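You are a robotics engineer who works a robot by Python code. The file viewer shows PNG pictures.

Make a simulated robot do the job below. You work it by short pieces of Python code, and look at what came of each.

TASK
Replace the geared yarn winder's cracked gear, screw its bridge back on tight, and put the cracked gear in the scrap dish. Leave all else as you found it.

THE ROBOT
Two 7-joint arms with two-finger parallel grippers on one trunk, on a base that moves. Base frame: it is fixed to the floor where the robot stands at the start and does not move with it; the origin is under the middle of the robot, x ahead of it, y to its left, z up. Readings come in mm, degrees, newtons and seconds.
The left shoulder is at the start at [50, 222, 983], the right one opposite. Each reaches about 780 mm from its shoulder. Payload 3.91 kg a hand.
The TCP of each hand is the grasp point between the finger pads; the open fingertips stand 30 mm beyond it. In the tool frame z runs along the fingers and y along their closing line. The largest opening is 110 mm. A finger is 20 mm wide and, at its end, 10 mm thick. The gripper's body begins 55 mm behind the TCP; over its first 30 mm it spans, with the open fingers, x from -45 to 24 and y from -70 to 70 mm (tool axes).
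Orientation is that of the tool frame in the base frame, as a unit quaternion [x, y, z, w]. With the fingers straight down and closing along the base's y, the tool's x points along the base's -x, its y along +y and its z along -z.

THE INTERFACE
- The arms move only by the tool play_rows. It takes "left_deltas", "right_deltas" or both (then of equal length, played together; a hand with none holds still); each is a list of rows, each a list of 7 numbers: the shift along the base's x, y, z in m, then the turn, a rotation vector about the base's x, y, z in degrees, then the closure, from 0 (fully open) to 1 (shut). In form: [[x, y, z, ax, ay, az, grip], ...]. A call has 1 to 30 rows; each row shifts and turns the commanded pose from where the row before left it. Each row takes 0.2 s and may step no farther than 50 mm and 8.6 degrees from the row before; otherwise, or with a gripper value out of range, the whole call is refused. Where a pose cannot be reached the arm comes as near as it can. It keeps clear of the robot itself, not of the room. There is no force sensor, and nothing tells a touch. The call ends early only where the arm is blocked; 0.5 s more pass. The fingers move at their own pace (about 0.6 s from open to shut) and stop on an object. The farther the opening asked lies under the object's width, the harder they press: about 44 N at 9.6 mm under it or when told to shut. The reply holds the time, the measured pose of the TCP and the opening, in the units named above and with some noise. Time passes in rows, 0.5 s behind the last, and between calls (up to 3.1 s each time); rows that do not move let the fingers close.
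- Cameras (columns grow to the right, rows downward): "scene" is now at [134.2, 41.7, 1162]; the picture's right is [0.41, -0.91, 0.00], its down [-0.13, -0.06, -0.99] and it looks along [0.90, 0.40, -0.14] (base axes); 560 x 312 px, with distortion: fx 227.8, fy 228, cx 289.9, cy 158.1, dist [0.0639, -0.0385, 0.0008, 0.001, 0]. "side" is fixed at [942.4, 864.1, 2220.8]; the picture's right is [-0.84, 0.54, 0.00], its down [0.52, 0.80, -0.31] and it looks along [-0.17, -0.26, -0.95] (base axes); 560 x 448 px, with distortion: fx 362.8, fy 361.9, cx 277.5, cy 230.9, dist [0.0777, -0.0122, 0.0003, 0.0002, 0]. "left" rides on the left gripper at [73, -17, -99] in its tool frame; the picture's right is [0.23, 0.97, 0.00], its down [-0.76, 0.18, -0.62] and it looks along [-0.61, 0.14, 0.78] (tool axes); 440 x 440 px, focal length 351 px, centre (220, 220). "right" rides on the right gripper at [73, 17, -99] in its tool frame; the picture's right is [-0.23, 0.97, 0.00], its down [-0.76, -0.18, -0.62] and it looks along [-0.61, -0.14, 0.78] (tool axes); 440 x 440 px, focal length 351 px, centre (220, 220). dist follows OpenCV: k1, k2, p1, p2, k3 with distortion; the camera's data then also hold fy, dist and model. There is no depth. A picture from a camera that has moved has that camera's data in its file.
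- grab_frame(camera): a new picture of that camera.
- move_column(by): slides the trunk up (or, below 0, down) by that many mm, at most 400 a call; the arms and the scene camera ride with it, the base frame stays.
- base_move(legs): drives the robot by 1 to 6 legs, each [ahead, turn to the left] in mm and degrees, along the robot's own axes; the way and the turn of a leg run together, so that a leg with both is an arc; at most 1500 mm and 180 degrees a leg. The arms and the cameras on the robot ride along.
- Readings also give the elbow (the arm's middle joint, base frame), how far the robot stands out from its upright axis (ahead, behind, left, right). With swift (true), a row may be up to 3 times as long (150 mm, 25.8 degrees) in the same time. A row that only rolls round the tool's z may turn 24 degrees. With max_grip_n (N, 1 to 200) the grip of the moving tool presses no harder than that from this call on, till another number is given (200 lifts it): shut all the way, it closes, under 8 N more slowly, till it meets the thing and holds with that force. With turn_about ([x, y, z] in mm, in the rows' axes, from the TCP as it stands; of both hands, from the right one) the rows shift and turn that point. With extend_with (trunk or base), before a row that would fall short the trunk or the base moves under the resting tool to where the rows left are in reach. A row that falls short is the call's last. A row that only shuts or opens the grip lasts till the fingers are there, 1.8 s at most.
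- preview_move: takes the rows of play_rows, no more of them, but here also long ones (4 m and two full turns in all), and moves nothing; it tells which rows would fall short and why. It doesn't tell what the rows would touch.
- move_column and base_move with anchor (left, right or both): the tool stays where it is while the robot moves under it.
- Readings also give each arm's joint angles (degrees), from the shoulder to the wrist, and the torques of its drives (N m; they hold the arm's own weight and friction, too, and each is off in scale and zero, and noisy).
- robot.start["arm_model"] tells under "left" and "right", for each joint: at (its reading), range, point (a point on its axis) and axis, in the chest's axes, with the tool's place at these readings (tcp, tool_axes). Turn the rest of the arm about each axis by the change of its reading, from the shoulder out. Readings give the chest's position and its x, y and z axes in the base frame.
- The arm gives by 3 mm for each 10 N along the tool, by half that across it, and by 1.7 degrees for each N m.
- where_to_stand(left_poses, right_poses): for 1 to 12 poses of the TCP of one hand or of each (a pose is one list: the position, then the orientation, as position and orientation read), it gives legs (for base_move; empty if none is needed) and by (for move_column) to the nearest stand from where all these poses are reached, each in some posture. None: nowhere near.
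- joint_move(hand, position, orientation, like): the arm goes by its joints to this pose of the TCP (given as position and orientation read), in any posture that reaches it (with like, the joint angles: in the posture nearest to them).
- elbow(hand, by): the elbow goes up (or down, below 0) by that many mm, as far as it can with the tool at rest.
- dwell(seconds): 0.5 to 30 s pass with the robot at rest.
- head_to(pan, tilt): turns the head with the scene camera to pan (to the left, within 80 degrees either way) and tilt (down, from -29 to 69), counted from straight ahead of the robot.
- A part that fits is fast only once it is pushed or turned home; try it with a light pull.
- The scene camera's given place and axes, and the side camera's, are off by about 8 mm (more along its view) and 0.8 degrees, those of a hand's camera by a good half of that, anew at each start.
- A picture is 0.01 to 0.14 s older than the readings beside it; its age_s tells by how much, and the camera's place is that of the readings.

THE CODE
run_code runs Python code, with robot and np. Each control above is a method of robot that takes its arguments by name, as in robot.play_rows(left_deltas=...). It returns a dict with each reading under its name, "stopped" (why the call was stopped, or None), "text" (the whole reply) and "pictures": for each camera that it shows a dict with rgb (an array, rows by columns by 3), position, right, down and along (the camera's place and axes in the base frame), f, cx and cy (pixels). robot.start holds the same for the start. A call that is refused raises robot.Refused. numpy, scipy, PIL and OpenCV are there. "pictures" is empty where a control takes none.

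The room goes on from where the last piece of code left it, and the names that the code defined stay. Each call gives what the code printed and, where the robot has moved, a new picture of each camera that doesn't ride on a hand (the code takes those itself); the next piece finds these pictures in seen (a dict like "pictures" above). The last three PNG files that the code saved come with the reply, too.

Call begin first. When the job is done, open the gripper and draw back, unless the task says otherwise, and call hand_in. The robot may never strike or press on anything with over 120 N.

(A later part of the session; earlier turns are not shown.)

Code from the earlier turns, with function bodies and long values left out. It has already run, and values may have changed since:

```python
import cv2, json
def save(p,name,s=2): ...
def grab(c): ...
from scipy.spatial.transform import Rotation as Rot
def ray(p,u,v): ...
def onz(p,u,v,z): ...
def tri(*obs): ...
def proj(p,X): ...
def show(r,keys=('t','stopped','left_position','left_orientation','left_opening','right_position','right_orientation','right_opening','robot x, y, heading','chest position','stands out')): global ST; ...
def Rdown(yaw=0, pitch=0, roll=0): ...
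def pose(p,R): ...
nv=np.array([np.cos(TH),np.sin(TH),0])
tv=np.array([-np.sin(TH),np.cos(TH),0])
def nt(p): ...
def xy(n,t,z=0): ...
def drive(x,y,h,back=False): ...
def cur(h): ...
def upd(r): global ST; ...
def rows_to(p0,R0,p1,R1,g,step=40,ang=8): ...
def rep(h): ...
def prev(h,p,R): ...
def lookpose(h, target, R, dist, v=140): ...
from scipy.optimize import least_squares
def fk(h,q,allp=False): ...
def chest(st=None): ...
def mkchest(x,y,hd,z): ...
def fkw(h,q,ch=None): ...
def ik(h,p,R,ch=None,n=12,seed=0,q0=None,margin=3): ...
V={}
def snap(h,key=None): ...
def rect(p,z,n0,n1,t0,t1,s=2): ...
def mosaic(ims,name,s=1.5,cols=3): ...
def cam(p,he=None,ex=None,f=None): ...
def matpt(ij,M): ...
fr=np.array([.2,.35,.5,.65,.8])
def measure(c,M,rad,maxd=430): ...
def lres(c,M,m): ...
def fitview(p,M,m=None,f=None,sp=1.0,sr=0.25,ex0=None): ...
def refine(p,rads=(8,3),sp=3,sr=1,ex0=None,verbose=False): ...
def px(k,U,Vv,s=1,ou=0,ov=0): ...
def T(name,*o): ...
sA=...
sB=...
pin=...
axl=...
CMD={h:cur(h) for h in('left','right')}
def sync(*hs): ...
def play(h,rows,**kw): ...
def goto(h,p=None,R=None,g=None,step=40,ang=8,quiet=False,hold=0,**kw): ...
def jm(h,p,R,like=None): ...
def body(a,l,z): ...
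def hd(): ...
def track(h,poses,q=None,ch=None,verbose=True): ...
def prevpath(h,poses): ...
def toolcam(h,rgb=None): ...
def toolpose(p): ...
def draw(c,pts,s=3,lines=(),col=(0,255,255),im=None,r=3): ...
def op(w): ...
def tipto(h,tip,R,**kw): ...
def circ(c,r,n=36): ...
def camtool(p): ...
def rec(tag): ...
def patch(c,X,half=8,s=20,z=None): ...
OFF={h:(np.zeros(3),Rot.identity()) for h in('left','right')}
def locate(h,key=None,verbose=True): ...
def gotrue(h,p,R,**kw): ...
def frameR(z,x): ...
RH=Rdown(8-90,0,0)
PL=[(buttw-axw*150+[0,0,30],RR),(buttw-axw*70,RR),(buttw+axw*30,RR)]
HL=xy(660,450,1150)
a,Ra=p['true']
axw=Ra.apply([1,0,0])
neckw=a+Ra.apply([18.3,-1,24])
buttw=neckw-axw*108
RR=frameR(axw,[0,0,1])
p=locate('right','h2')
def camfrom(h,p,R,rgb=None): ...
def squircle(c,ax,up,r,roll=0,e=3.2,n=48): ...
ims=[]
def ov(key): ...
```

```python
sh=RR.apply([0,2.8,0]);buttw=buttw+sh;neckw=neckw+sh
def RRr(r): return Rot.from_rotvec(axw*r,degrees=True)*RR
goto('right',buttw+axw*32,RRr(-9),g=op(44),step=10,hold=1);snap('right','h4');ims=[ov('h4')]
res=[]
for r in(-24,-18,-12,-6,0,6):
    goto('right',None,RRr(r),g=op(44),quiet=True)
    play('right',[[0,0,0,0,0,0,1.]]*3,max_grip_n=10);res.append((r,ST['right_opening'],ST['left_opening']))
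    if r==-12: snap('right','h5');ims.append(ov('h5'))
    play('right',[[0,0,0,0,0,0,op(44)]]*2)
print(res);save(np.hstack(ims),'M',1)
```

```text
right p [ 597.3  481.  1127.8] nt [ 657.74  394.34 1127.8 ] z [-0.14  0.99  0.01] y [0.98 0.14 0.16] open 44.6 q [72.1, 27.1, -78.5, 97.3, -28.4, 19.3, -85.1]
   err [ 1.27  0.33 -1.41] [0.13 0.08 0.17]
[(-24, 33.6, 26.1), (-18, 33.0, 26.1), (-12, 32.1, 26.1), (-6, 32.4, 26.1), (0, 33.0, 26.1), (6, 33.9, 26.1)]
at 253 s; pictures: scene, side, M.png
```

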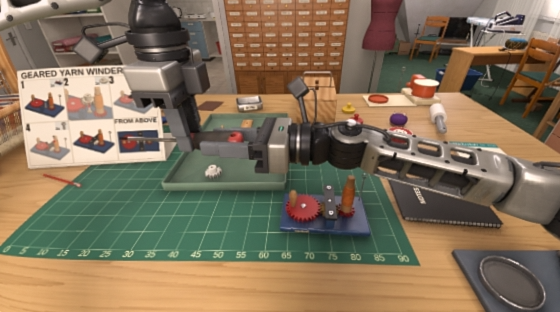

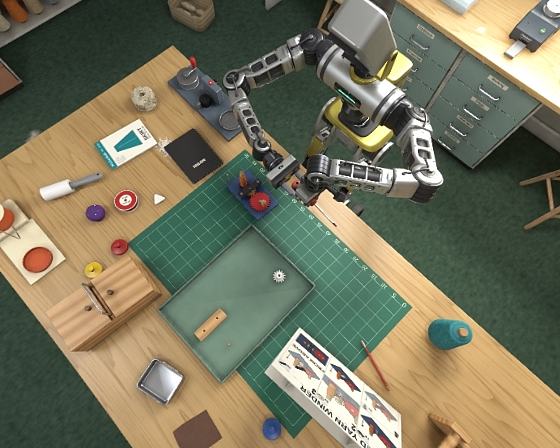

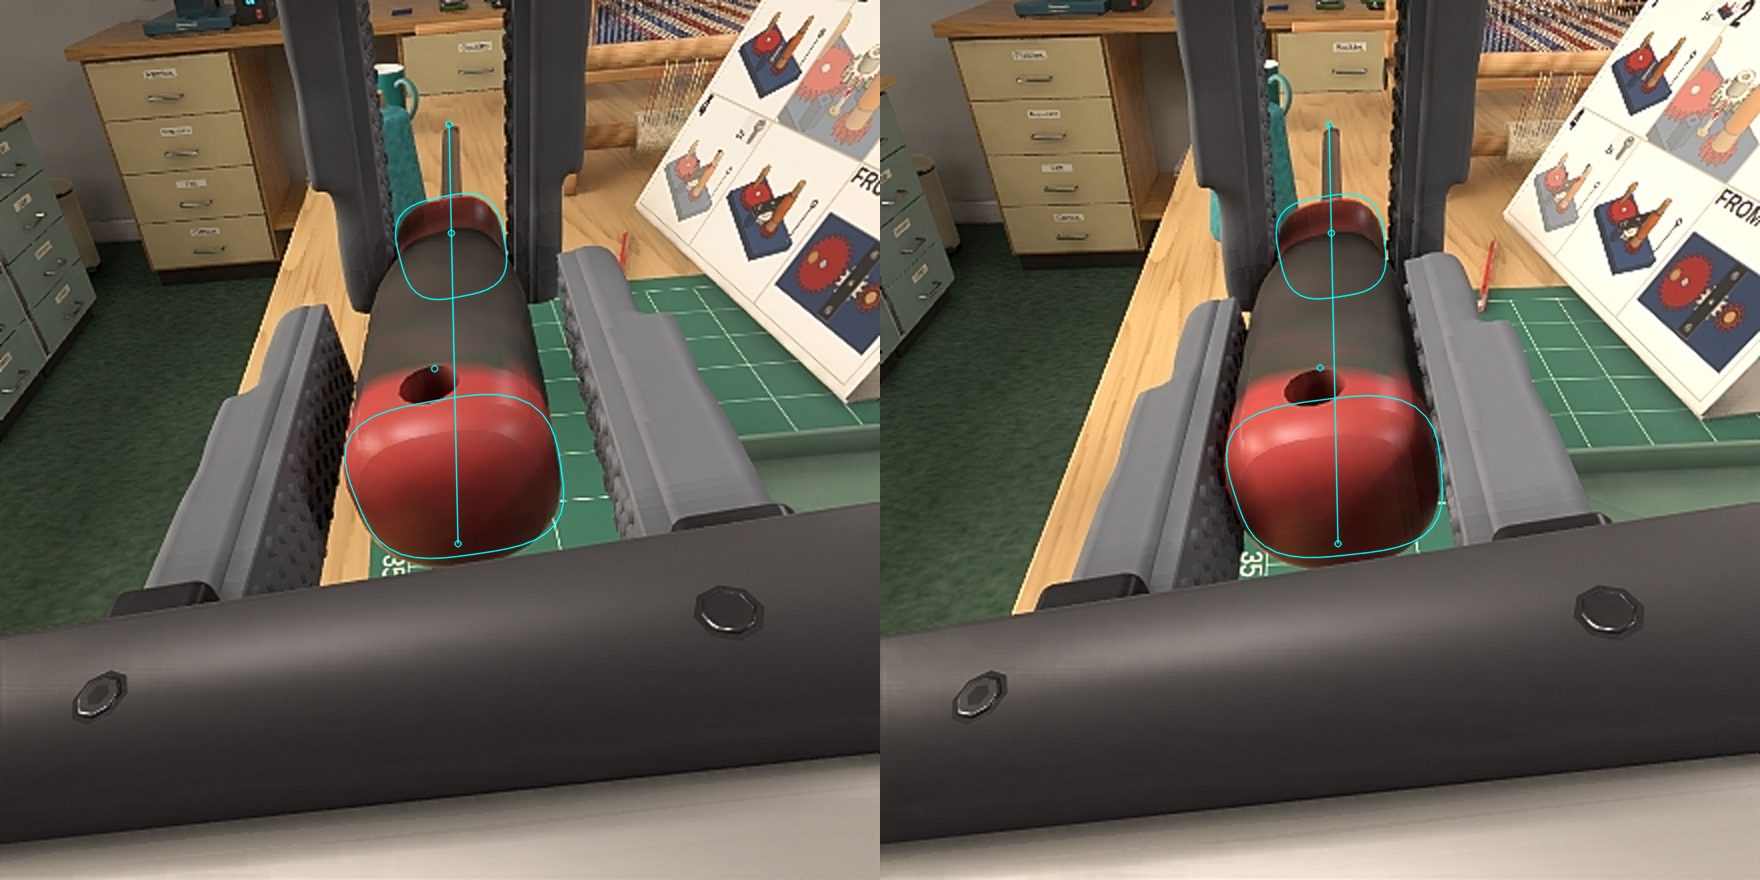

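```python
goto('right',buttw+axw*32+[0,0,-0.8],RRr(-10),g=op(44),hold=1)
play('right',[[0,0,0,0,0,0,1.]]*3,max_grip_n=200);rep('right')
HO=dict(L=(CMD['left'][0].copy(),CMD['left'][1]),R=(CMD['right'][0].copy(),CMD['right'][1]))
play('left',[[0,0,0,0,0,0,op(50)]]*3)
goto('left',CMD['left'][0]+[0,0,50],step=15,quiet=True)
rep('right');snap('right','h6');snap('left','h7')
save(np.hstack([ov('h6'),cv2.resize(V['h7']['rgb'],None,fx=2,fy=2)]),'M',1)
```

```text
right p [ 596.7  480.5 1128. ] nt [ 657.08  393.93 1128.  ] z [-0.14  0.99  0.01] y [0.98 0.13 0.18] open 44.0 q [72.1, 26.9, -78.1, 97.2, -29.6, 19.4, -85.0]
   err [ 0.67 -0.17 -0.41] [ 0.16 -0.13 -0.23]
right p [ 596.6  480.3 1127.6] nt [ 656.95  393.74 1127.6 ] z [-0.14  0.99  0.01] y [0.97 0.14 0.18] open 31.0 q [72.0, 26.9, -77.9, 97.0, -29.6, 19.7, -85.0]
right p [ 597.8  480.6 1128.4] nt [ 658.18  393.87 1128.4 ] z [-0.14  0.99  0.01] y [0.97 0.14 0.17] open 31.0 q [71.8, 26.8, -78.0, 96.9, -29.7, 19.7, -85.1]
at 258 s; pictures: scene, side, M.png
```

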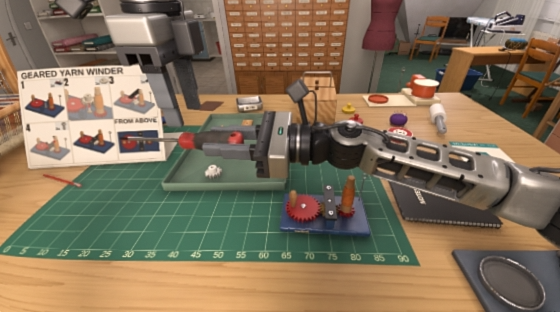

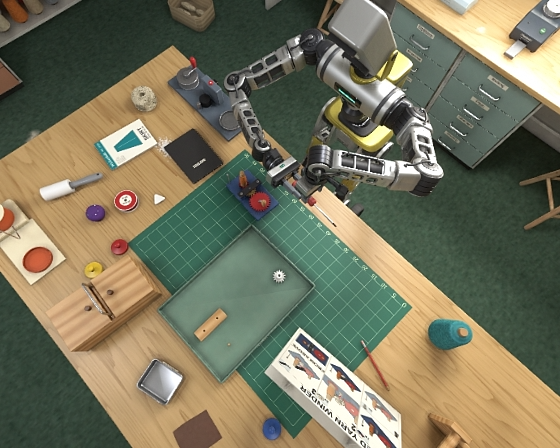

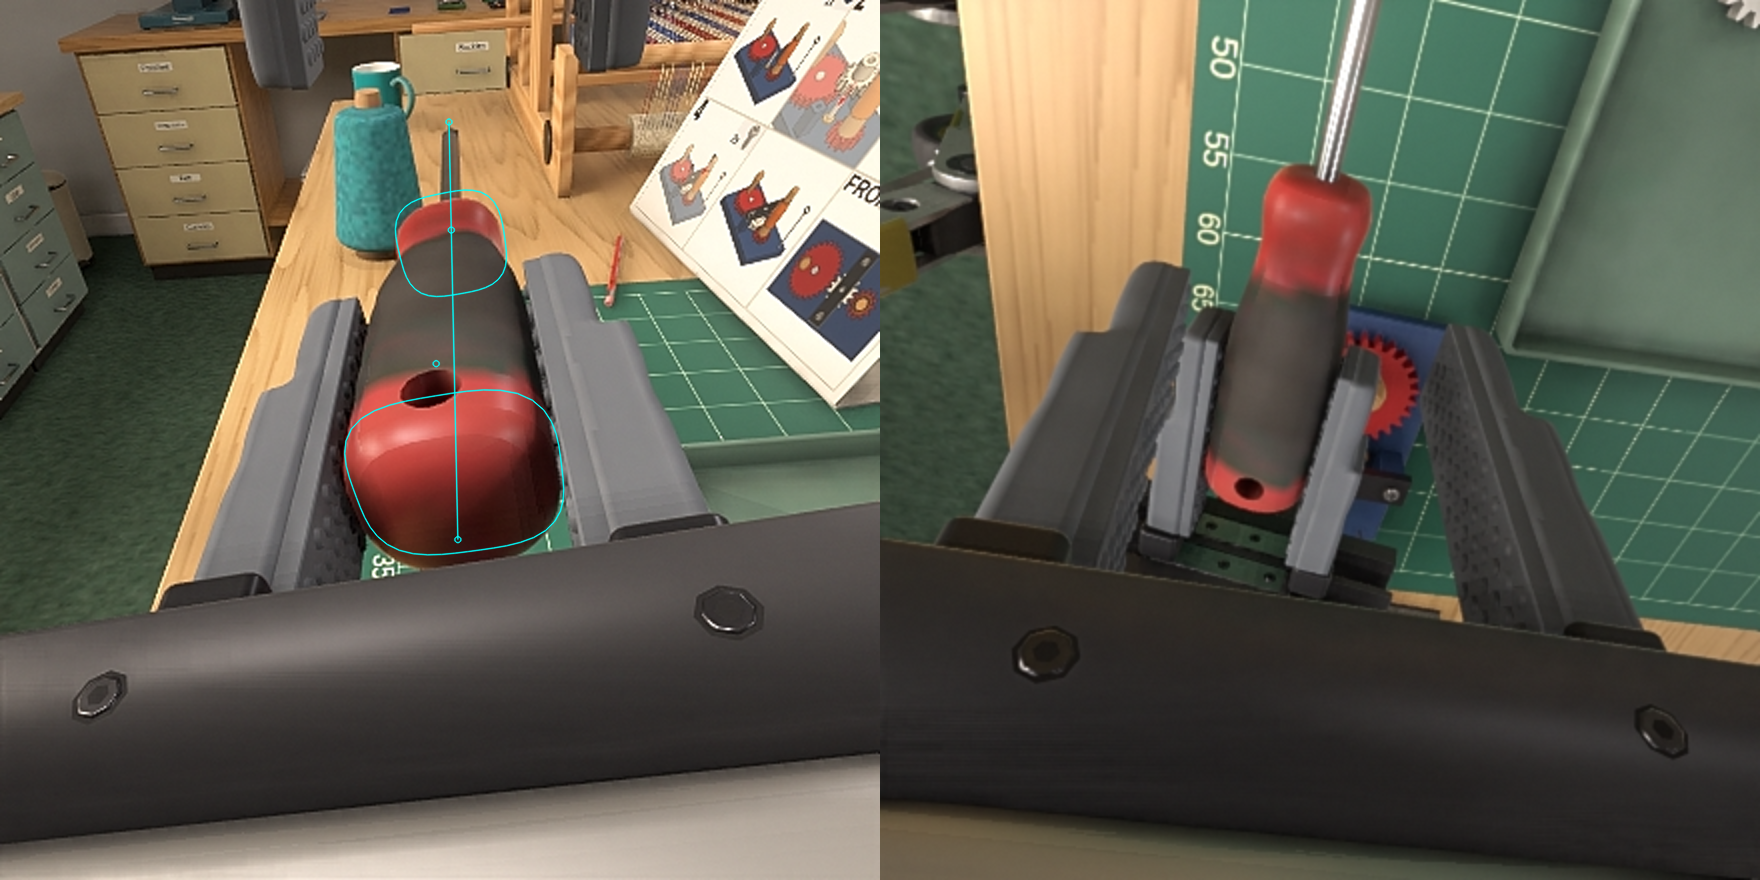

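```python
goto('left',xy(640,640,1210),RH,g=0,quiet=True)
goto('right',xy(660,300,1230),Rdown(98,60,180),quiet=True)
goto('right',xy(680,230,1210),Rdown(98,0,180),quiet=True)
goto('right',sA+[0,0,178+25],Rdown(8,0,90),hold=1);print([l for l in ST['text'].split('\n') if 'allow' in l])
RO=Rdown(-82,50,0);pO=lookpose('left',pin+[0,0,5],RO,205,v=150);print(nt(pO),nt(pO+RO.apply([0,0,30])))
PL=[(pO+tv*80+[0,0,100],Rdown(-82,30,0)),(pO+tv*30+[0,0,30],RO),(pO,RO)]
track('left',PL);prevpath('left',PL)
p=locate('right','c0');save(p,'R',2)
```

```text
right p [ 654.9  300.8 1137.8] nt [ 690.03  207.93 1137.8 ] z [-0.  0. -1.] y [ 0.99  0.14 -0.  ] open 31.0 q [133.0, 15.0, -127.2, 83.1, -44.8, 77.2, -38.0]
   err [ 0.77  0.55 -0.  ] [0.15 0.17 0.19]
["right joints allow a turn about the tool's z of: [220.0, -140.0]"]
[725.39 283.61 975.34] [725.43 260.63 956.06]
[ 725.  364. 1075.] [ 91.  32. -81.  79. 110. -79. -47.] elbow [ 506.  640. 1193.]
[ 725.  314. 1005.] [ 74.  31. -76.  79. 116. -61. -58.] elbow [ 498.  637. 1118.]
[725. 284. 975.] [ 75.  27. -82.  77. 118. -55. -59.] elbow [ 508.  619. 1116.]
5 every row is in reach
right true nt [ 687.39  206.38 1136.91] off [-1.62 -1.35 -0.89] [ 0.23 -0.28  0.27] (72, 0.1)
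at 265 s; pictures: scene, side, R.png
```

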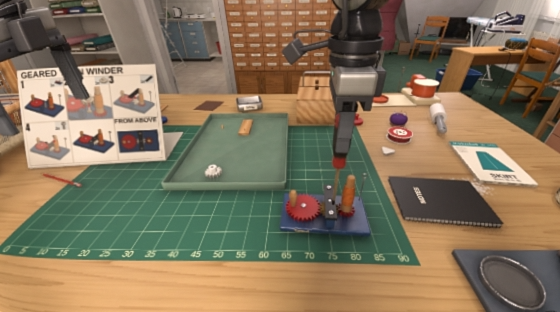

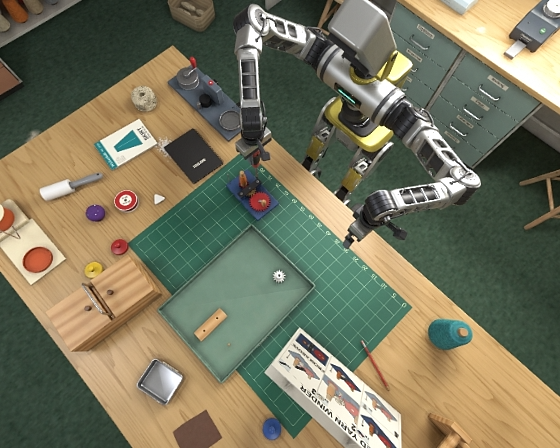

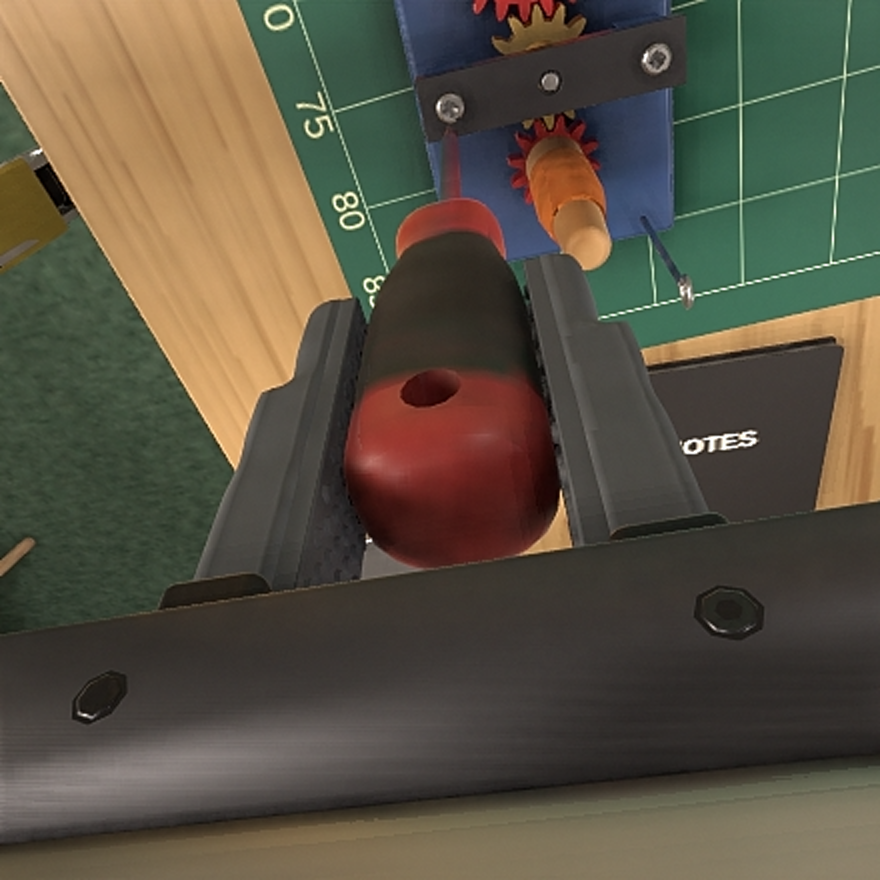

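```python
for p,R in PL: goto('left',p,R,quiet=True)
rep('left');robot.dwell(seconds=0.5)
p=locate('left','o0');c=cam(p)
save(draw(c,[sA,sB,pin,axl],3),'L',1)
```

```text
left p [677.1 381.1 975.7] nt [723.05 284.42 975.7 ] z [ 0.1  -0.76 -0.65] y [0.99 0.14 0.  ] open 110.0 q [80.9, 27.8, -92.8, 76.9, 127.1, -50.1, -63.2]
left true nt [722.41 283.89 976.58] off [-3.   -0.14  1.23] [ 0.73 -0.64  0.39] (91, 0.09)
at 269 s; pictures: scene, side, L.png
```

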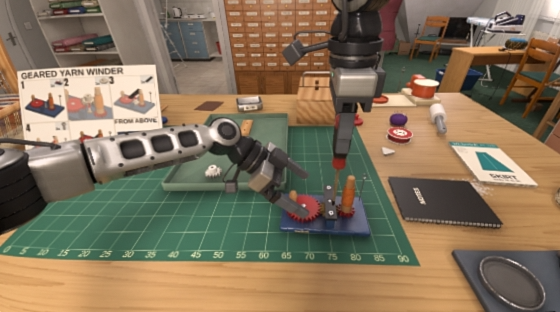

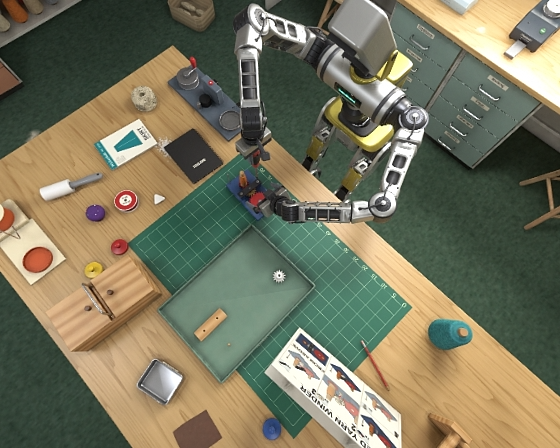

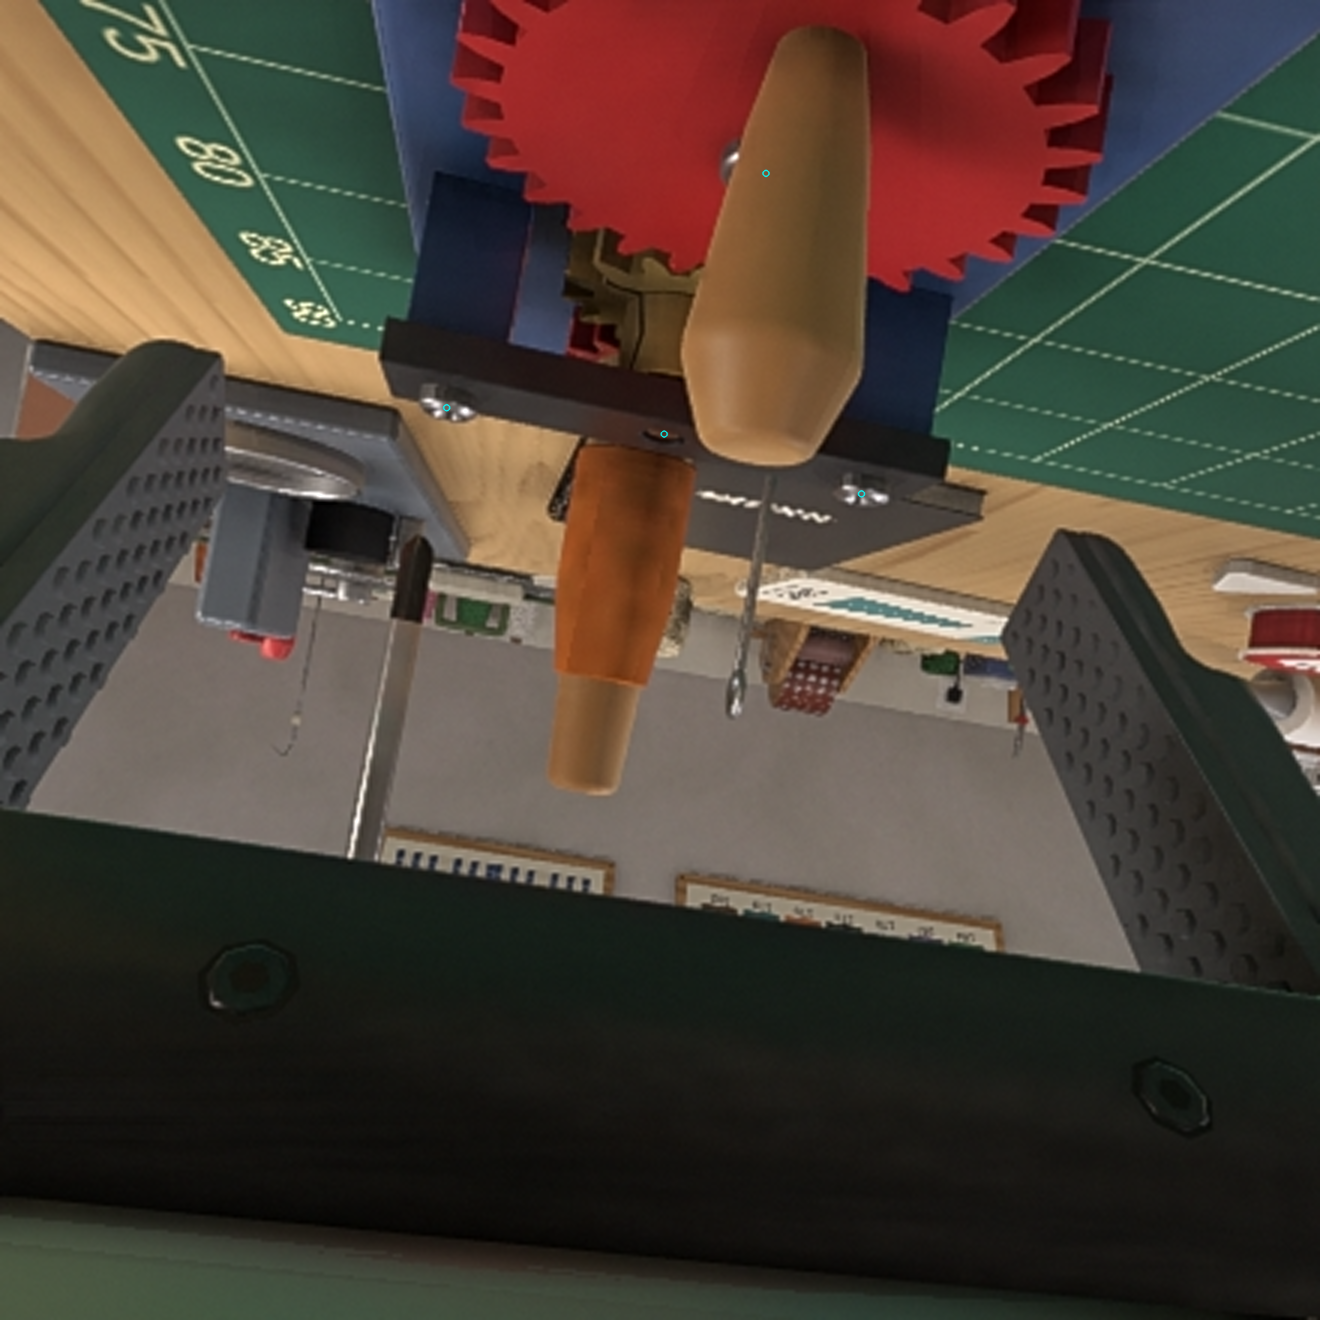

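```python
def vpatch(c,X,hn=12,z0=-10,z1=30,s=12):
    # upright view in the plane t=const, seen from +t: right = -n ... shown with +n to the right
    a=np.arange(-hn,hn,1/s)+0.5/s;b=np.arange(z1,z0,-1/s)-0.5/s
    Z,N=np.meshgrid(b,a,indexing='ij');P=np.array(X)+N[...,None]*nv+Z[...,None]*np.array([0,0,1.])
    uv=proj(c,P).astype(np.float32)
    return cv2.remap(np.ascontiguousarray(c['rgb']),uv[...,0],uv[...,1],cv2.INTER_CUBIC)
def rollrows(deg,g=1.,dz=0,per=20):
    n=max(1,int(np.ceil(abs(deg)/per)));zt=CMD['right'][1].apply([0,0,1])
    return [[0,0,dz/n/1000,*map(float,zt*deg/n),g] for _ in range(n)]
def leftview(n=2):
    ims=[robot.grab_frame(camera='left')['pictures']['left']['rgb'].astype(np.float32) for _ in range(n)]
    return dict(CL,rgb=np.mean(ims,0).astype(np.uint8))
CL=cam(V['o0'])
goto('right',CMD['right'][0]+[0,0,20],quiet=True)
cal=[];roll=90
for r in(0,90,180,270,180,90,0):
    play('right',rollrows(r-roll)+[[0,0,0,0,0,0,1.]]*2);roll=r
    p=locate('right');cal.append((r,p,leftview(),CMD['right']));print(r,ST['right_joint angles'])
save(np.hstack([vpatch(c[2],sA+[0,0,45],10,-8,42,12) for c in cal]),'M',1)
```

```text
right true nt [ 688.98  207.37 1158.41] off [-0.19 -0.15  0.61] [0.21 0.12 0.04] (58, 0.12)
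0 [124.6, 19.7, -110.5, 80.6, -56.8, 88.8, -121.8]
right true nt [ 686.87  207.17 1156.65] off [-2.26 -0.64 -1.15] [ 0.07 -0.34  0.16] (49, 0.11)
90 [134.0, 15.0, -125.9, 80.9, -44.0, 80.3, -38.5]
right true nt [ 689.72  206.98 1158.21] off [ 0.6  -0.44  0.41] [0.08 0.15 0.31] (66, 0.08)
180 [134.4, 15.0, -126.3, 81.3, -43.8, 79.8, 51.1]
right true nt [ 688.2   206.18 1157.49] off [-0.8  -1.44 -0.31] [ 0.19 -0.1   0.1 ] (67, 0.15)
270 [136.3, 13.3, -129.5, 81.1, -40.9, 78.4, 139.6]
right true nt [ 689.57  206.49 1158.06] off [ 0.52 -0.94  0.26] [0.11 0.15 0.05] (65, 0.08)
180 [125.8, 19.5, -112.3, 81.1, -55.6, 87.5, 57.7]
right true nt [ 686.68  206.51 1156.83] off [-2.35 -1.32 -0.97] [-0.1  -0.34  0.27] (50, 0.09)
90 [117.9, 21.8, -100.5, 81.3, -64.5, 94.3, -28.5]
right true nt [ 688.13  206.27 1158.05] off [-0.87 -1.36  0.25] [0.26 0.06 0.  ] (60, 0.11)
0 [112.3, 22.2, -91.8, 81.1, -70.4, 99.6, -116.3]
at 281 s; pictures: scene, side, M.png
```

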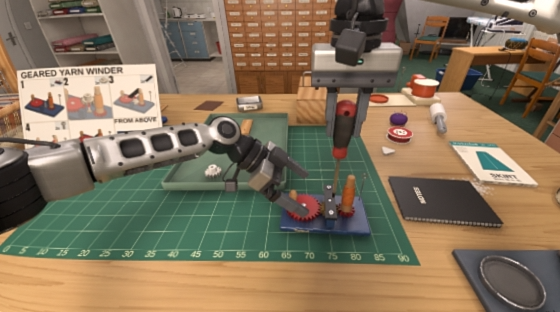

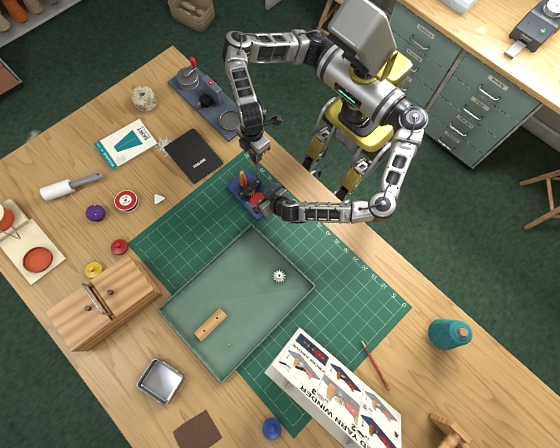

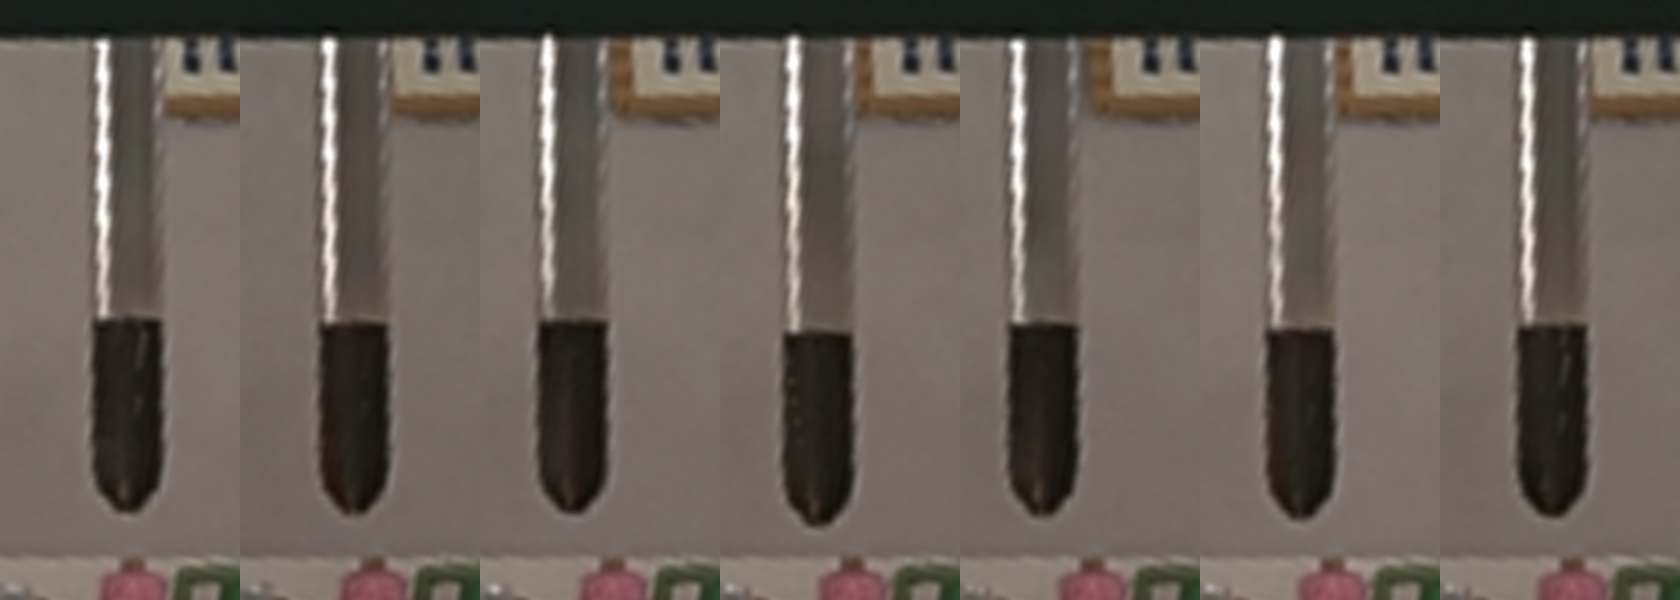

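```python
def tipdet(c,X):
    im=vpatch(c,X,10,-3,20,12).astype(float).mean(2);bg=np.median(im[:,:20]);w=np.clip((bg-im)/(bg-32),0,1)
    rows=w[int((20-11)*12):int((20-4)*12)];a=np.arange(-10,10,1/12)+.5/12
    m=(rows>.25)*rows;n=(m*a).sum()/m.sum();j=int((n+10)*12);col=w[:,j-6:j+7].mean(1);i=12*10+np.argmax(col[120:]<.5)
    return np.array(X)+n*nv+[0,0,20-i/12]
obs=[tipdet(c[2],sA+[0,0,45]) for c in cal]
def f(x):
    r=[]
    for (ro,p,lv,cm),o in zip(cal,obs):
        a,Ra=p['true'];r+=list(proj(CL,a+Ra.apply(x))-proj(CL,o))
    return np.array(r)
s=least_squares(f,[0,0,179.]);TIP=s.x;print(TIP,s.fun*.55)
print('right cam predicted tip px',proj(toolcam('right'),TIP))
for (ro,p,lv,cm),o in zip(cal,obs):
    a,Ra=p['true'];print(ro,'tip true',nt(a+Ra.apply(TIP))-nt(sA),'seen',nt(o)-nt(sA),'cmd',nt(cm[0]+cm[1].apply(TIP))-nt(sA))
tc=toolcam('right',V['h6']['rgb'])
im=draw(tc,[TIP],8,[[TIP,TIP*[0,0,0]]]);save(im[400:1000,1500:2100],'M',1)
```

```text
[ -1.83   0.44 178.95] [ 0.56  0.41  0.05 -1.23  0.57  0.33  0.53  0.65  1.26  0.56  0.89 -0.44  1.3   0.62]
right cam predicted tip px [225.12  64.45]
0 tip true [ 1.34  1.01 44.66] seen [ 0.67  0.   44.33] cmd [ 1.83  0.45 44.05]
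90 tip true [-0.79 -2.07 42.9 ] seen [-0.46  0.   44.17] cmd [ 0.45 -1.83 44.05]
180 tip true [-1.71 -0.66 44.46] seen [-2.26  0.   44.25] cmd [-1.83 -0.45 44.05]
270 tip true [-1.06  1.05 43.74] seen [-1.76 -0.   43.17] cmd [-0.45  1.83 44.05]
180 tip true [-1.85 -1.04 44.31] seen [-3.05  0.   44.  ] cmd [-1.83 -0.45 44.05]
90 tip true [-1.04 -3.26 43.09] seen [-1.55  0.   43.75] cmd [ 0.45 -1.83 44.05]
0 tip true [ 0.71  0.04 44.3 ] seen [-0.63  0.   43.92] cmd [ 1.83  0.45 44.05]
at 281 s; pictures: M.png
```

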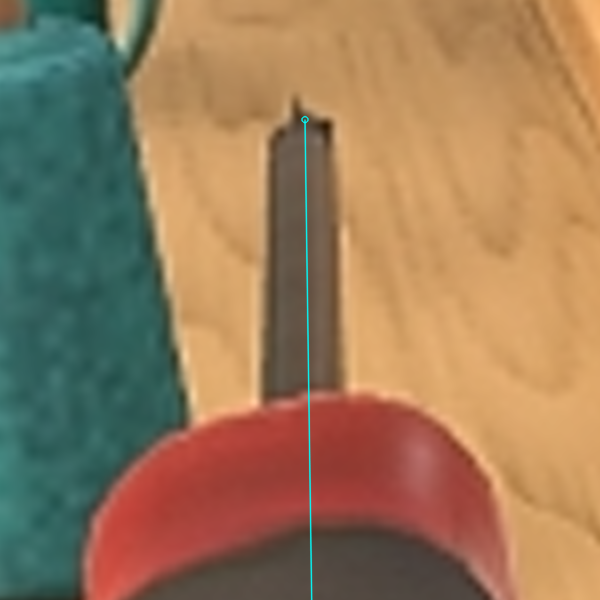

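```python
TIPc=np.array([-1.4,0.4,179.]);SOFF=-1.5*nv-0.5*tv;SD=dict(roll=0,tip=None)
def sdpose(tip,roll):
    R=Rdown(8,0,roll);return np.array(tip)-SOFF-R.apply(TIPc),R
def sdrows(tip,roll,step=10,ang=8,hold=0):
    p0,R0=CMD['right'];t0=p0+R0.apply(TIPc)+SOFF;r0=SD['roll']
    n=max(1,int(np.ceil(abs(roll-r0)/ang)),int(np.ceil(np.linalg.norm(np.array(tip)-t0)/step)));rows=[]
    for i in range(1,n+1):
        p,R=sdpose(t0+(np.array(tip)-t0)*i/n,r0+(roll-r0)*i/n)
        rows.append([*map(float,(p-p0)/1000),*map(float,(R*R0.inv()).as_rotvec(degrees=True)),1.]);p0,R0=p,R
    return rows+[[0,0,0,0,0,0,1.]]*hold
def sdgo(tip,roll=None,**kw):
    roll=SD['roll'] if roll is None else roll
    r=play('right',sdrows(tip,roll,**kw));SD['roll']=roll;SD['tip']=np.array(tip);return r
def sdroll(roll):   # quick roll in free air
    play('right',rollrows(roll-SD['roll']));SD['roll']=roll
def rightcrop(p=None,half=18,s=14):
    p=p or snap('right');tc=toolcam('right');u,v=proj(tc,TIP)
    M=np.array([[s,0,-(u-half)*s],[0,s,-(v-half)*s]]);im=cv2.warpAffine(np.ascontiguousarray(p['rgb']),M,(2*half*s,2*half*s),flags=cv2.INTER_CUBIC)
    cv2.circle(im,(half*s,half*s),3,(0,255,255),1);return im
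def lpatch(X,z0=-8,z1=28,s=14,hn=10,c=None):
    im=vpatch(c or leftview(),X,hn,z0,z1,s).copy()
    for z in range(int(np.ceil(z0/2))*2,int(z1),2): y=int((z1-z)*s);cv2.line(im,(0,y),(12 if z%10 else 30,y),(0,255,255),1)
    cv2.line(im,(hn*s,int((z1-z0)*s)-15),(hn*s,int((z1-z0)*s)),(0,255,255),1);cv2.line(im,(hn*s,0),(hn*s,15),(0,255,255),1)
    return im
Z=np.array([0,0,1.])
sdroll(262);sdgo(sA+Z*15);sdgo(sA+Z*2,step=4,hold=2)
p=locate('right');a,Ra=p['true'];print(nt(a+Ra.apply(TIP))-nt(sA),ST['right_joint angles'],ST['right_joint torques'])
save(np.hstack([lpatch(sA),rightcrop(p)]),'M',1)
```

```text
right true nt [ 688.62  204.32 1115.06] off [-2.31 -2.69 -0.74] [ 0.45 -0.4   0.37] (86, 0.13)
[ 0.16 -0.21  1.33] [131.2, 15.3, -127.9, 84.8, -46.8, 74.4, 134.8] [19.38, 2.37, 3.94, -3.65, 0.11, 0.07, 0.05]
at 286 s; pictures: scene, side, M.png
```

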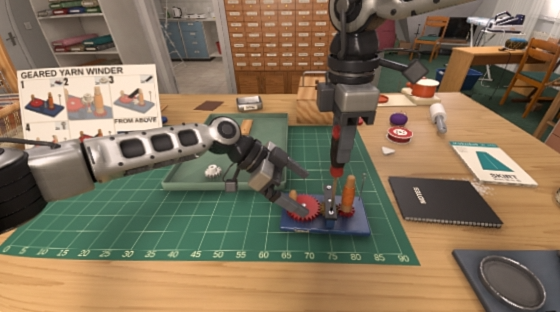

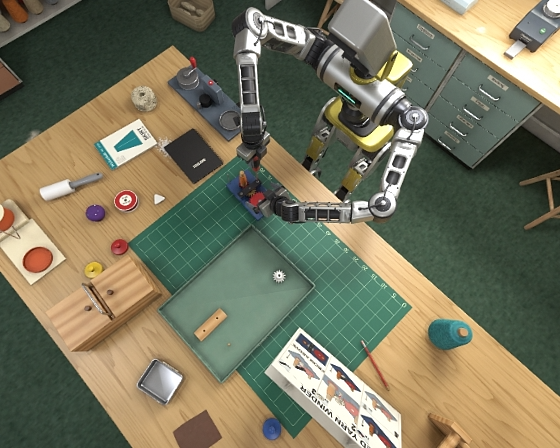

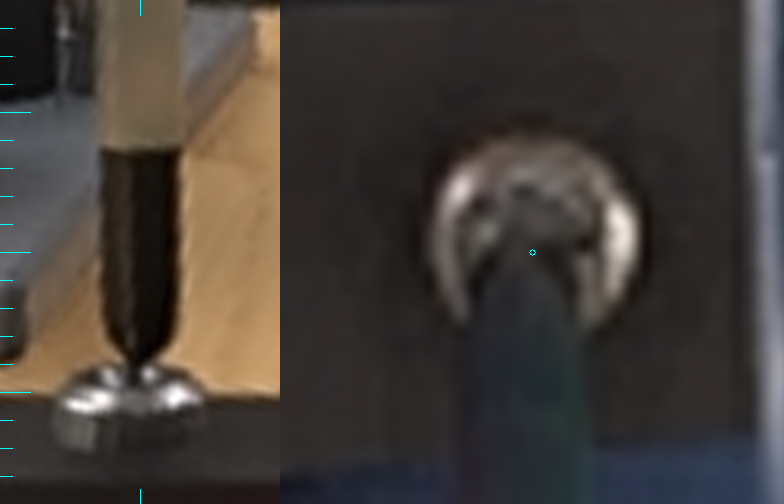

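```python
def bandz(c,X,z0=5,z1=32):
    im=vpatch(c,X,6,z0,z1,12).astype(float).mean(2)
    best=None
    k=np.ones(36)/36;im2=cv2.blur(im,(36,1))
    d=im2[:-24]-im2[24:]   # bright above, dark below
    dark=cv2.blur(im,(48,60))
    sc=d[:-30]-0.7*dark[54:]
    i,j=np.unravel_index(np.argmax(sc[:,24:-24]),sc[:,24:-24].shape);j+=24
    col=im2[i:i+25,j];mid=(col[0]+col[-1])/2;ii=i+np.argmax(col<mid)
    return round(z1-ii/12-16,2),round(j/12-6,1)
def tq(n=3):
    return np.mean([robot.play_rows(right_deltas=[[0,0,0,0,0,0,1.]])['right_joint torques'] for _ in range(n)],0)
A_=sA-0.6*nv;ims=[]
for dz in(0,-2,-3.5,-5,-7):
    sdgo(A_+Z*dz,step=1,hold=1);c=leftview();ims.append(lpatch(sA,c=c));print(dz,bandz(c,sA),ST['right_position'][2],ST['right_joint torques'])
save(np.hstack(ims+[rightcrop()]),'M',1)
```

```text
0 (np.float64(0.0), np.float64(-0.2)) 1115.2 [19.62, 2.32, 3.98, -3.79, 0.08, 0.06, 0.06]
-2 (np.float64(-1.58), np.float64(-0.2)) 1113.5 [18.3, 1.53, 3.94, -3.7, 0.19, 0.16, 0.05]
-3.5 (np.float64(-2.75), np.float64(0.1)) 1111.3 [16.88, 2.01, 3.56, -2.88, 0.18, -0.18, 0.06]
-5 (np.float64(-2.83), np.float64(0.2)) 1111.3 [15.45, 1.69, 2.27, -2.22, 0.01, -0.32, 0.11]
-7 (np.float64(-2.83), np.float64(0.4)) 1111.3 [13.86, 1.09, 2.27, -2.17, 0.21, -0.22, 0.07]
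at 290 s; pictures: scene, side, M.png
```

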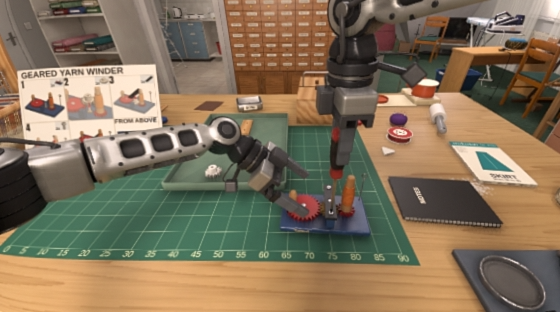

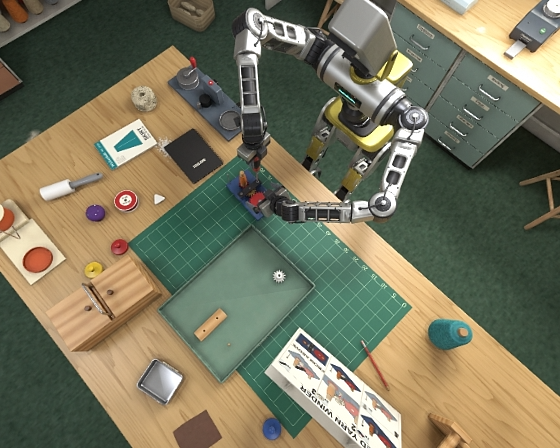

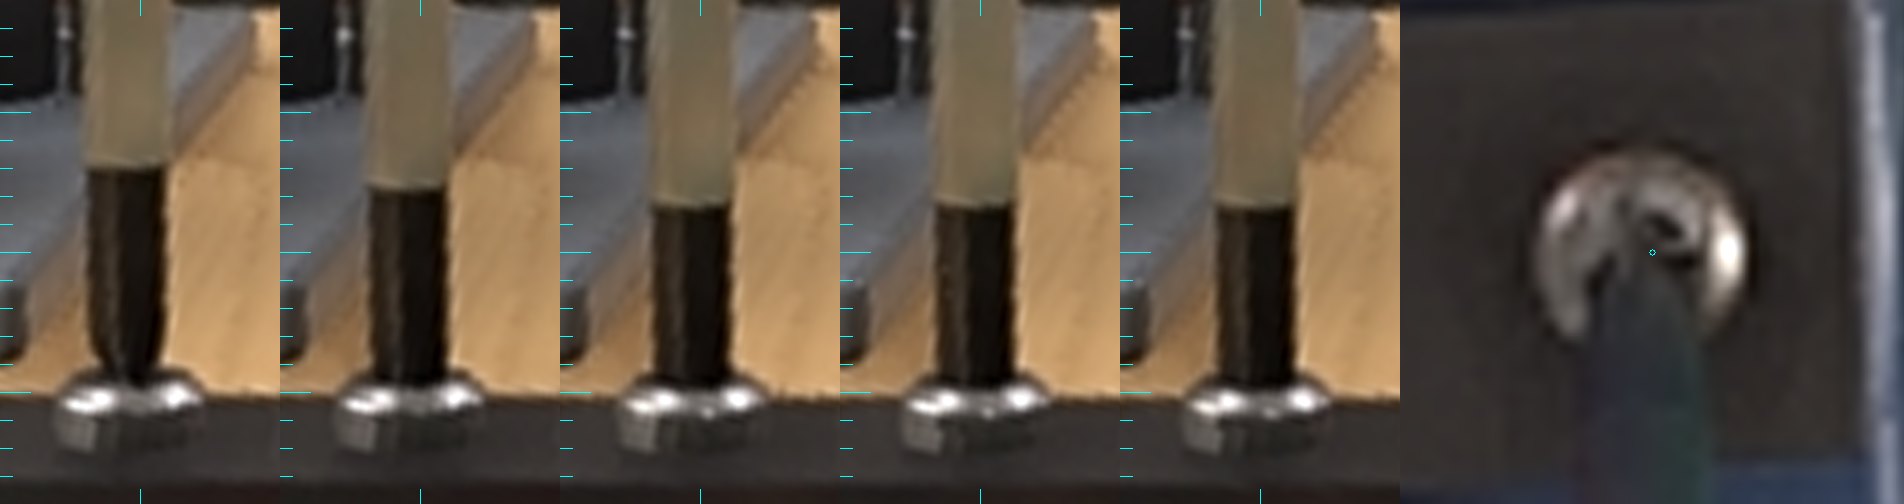

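```python
ref=leftview()
def wshift(c):
    # how the bridge's ends have moved in the left picture (px)
    out=[]
    for X in(xy(679,219,928),xy(781,219,928)):
        u,v=proj(CL,X).round().astype(int)
        a=cv2.cvtColor(ref['rgb'][v-16:v+6,u-10:u+10],cv2.COLOR_RGB2GRAY).astype(np.float32);b=cv2.cvtColor(c['rgb'][v-24:v+14,u-18:u+18],cv2.COLOR_RGB2GRAY).astype(np.float32)
        a=cv2.resize(a,None,fx=4,fy=4,interpolation=cv2.INTER_CUBIC);b=cv2.resize(b,None,fx=4,fy=4,interpolation=cv2.INTER_CUBIC)
        m=cv2.matchTemplate(b,a,cv2.TM_CCOEFF_NORMED);_,_,_,l=cv2.minMaxLoc(m);out.append((l[0]/4-8,l[1]/4-8))
    return out
ims=[]
sdgo(A_+Z*-8)
for r in(257,252,247,240,230,215):
    sdgo(A_+Z*-8,r,ang=4,hold=1);c=leftview();ims.append(lpatch(sA,c=c));print(r,bandz(c,sA),wshift(c),ST['right_opening'],ST['right_joint angles'][6],ST['right_joint torques'])
save(np.hstack(ims),'M',1)
```

```text
257 (np.float64(-3.0), np.float64(0.6)) [(0.5, 0.0), (0.25, 0.0)] 31.0 130.9 [11.04, 1.25, 1.58, -1.48, 0.02, -0.21, 0.03]
252 (np.float64(-3.17), np.float64(0.8)) [(0.75, 0.0), (0.75, -0.25)] 31.0 126.1 [11.01, 0.75, 1.22, -0.91, 0.06, -0.19, 0.1]
247 (np.float64(-3.0), np.float64(0.5)) [(0.5, 0.0), (0.25, 0.0)] 31.0 121.4 [11.91, 0.01, 1.44, -1.22, 0.07, -0.18, 0.07]
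240 (np.float64(-3.25), np.float64(0.4)) [(0.75, -0.25), (0.5, -0.5)] 31.0 114.8 [12.46, 0.12, 1.44, -1.31, -0.01, -0.37, 0.06]
230 (np.float64(-3.17), np.float64(0.1)) [(0.75, 0.0), (0.5, -0.25)] 31.0 105.2 [11.53, 0.9, 1.87, -1.87, -0.15, -0.29, 0.05]
215 (np.float64(-2.92), np.float64(-0.6)) [(0.25, 0.0), (0.0, 0.0)] 31.0 91.9 [11.77, 1.04, 1.99, -1.41, 0.31, -0.03, 0.04]
at 296 s; pictures: scene, side, M.png
```

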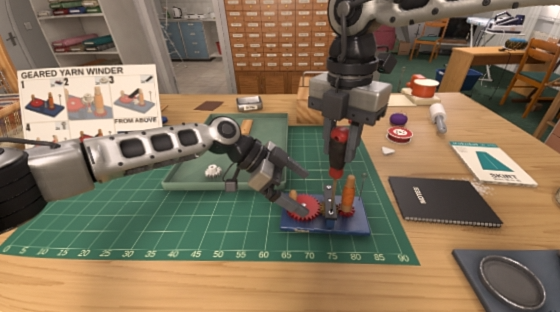

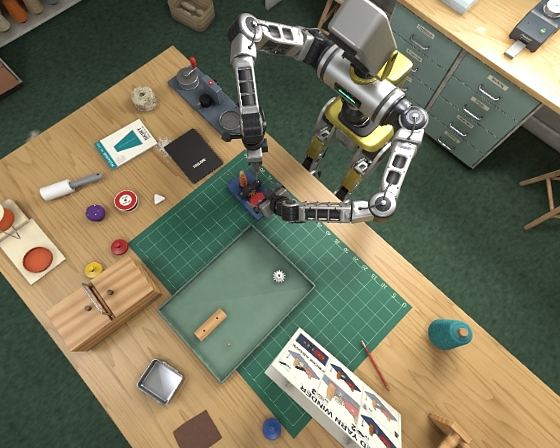

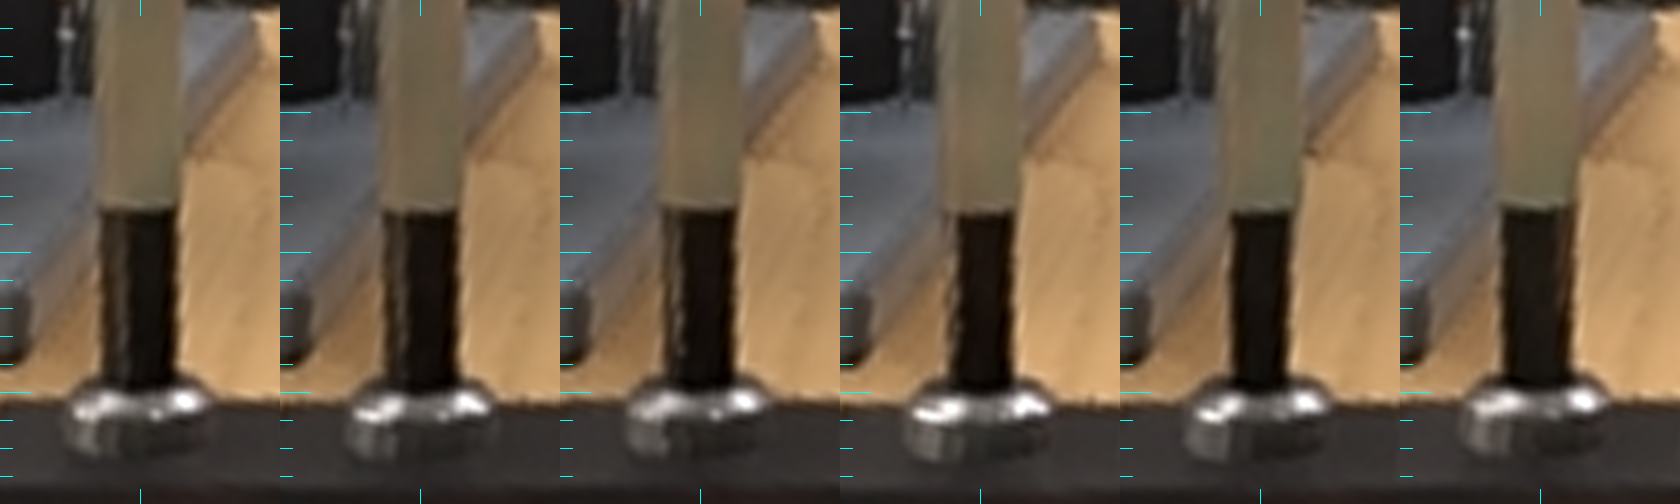

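```python
ims=[]
for r in(172,127,82,37,-8):
    sdgo(A_+Z*-6.3,r,hold=1);c=leftview();ims.append(lpatch(sA,c=c));print(r,bandz(c,sA),wshift(c),ST['right_opening'],ST['right_joint angles'][6],ST['right_joint torques'])
save(np.hstack(ims+[rightcrop()]),'M',1)
```

```text
172 (np.float64(-2.75), np.float64(0.4)) [(0.0, 0.0), (0.0, 0.0)] 31.0 51.5 [14.1, 0.64, 3.09, -1.56, 0.3, 0.0, 0.07]
127 (np.float64(-2.67), np.float64(-0.7)) [(0.25, 0.0), (0.25, 0.0)] 31.0 9.0 [13.39, -0.03, 2.73, -1.4, 0.29, -0.07, 0.03]
82 (np.float64(-2.5), np.float64(0.4)) [(0.0, 0.0), (0.0, 0.0)] 31.0 -34.4 [14.45, 1.02, 3.4, -1.29, 0.04, -0.21, 0.06]
37 (np.float64(-2.42), np.float64(-0.6)) [(0.5, 0.0), (0.5, 0.0)] 31.0 -78.4 [13.77, 0.98, 2.6, -0.93, 0.1, -0.29, 0.04]
-8 (np.float64(-2.25), np.float64(0.3)) [(0.0, -0.25), (0.0, -0.25)] 31.0 -123.0 [15.41, -0.25, 2.79, -0.78, 0.4, 0.11, 0.1]
at 304 s; pictures: scene, side, M.png
```

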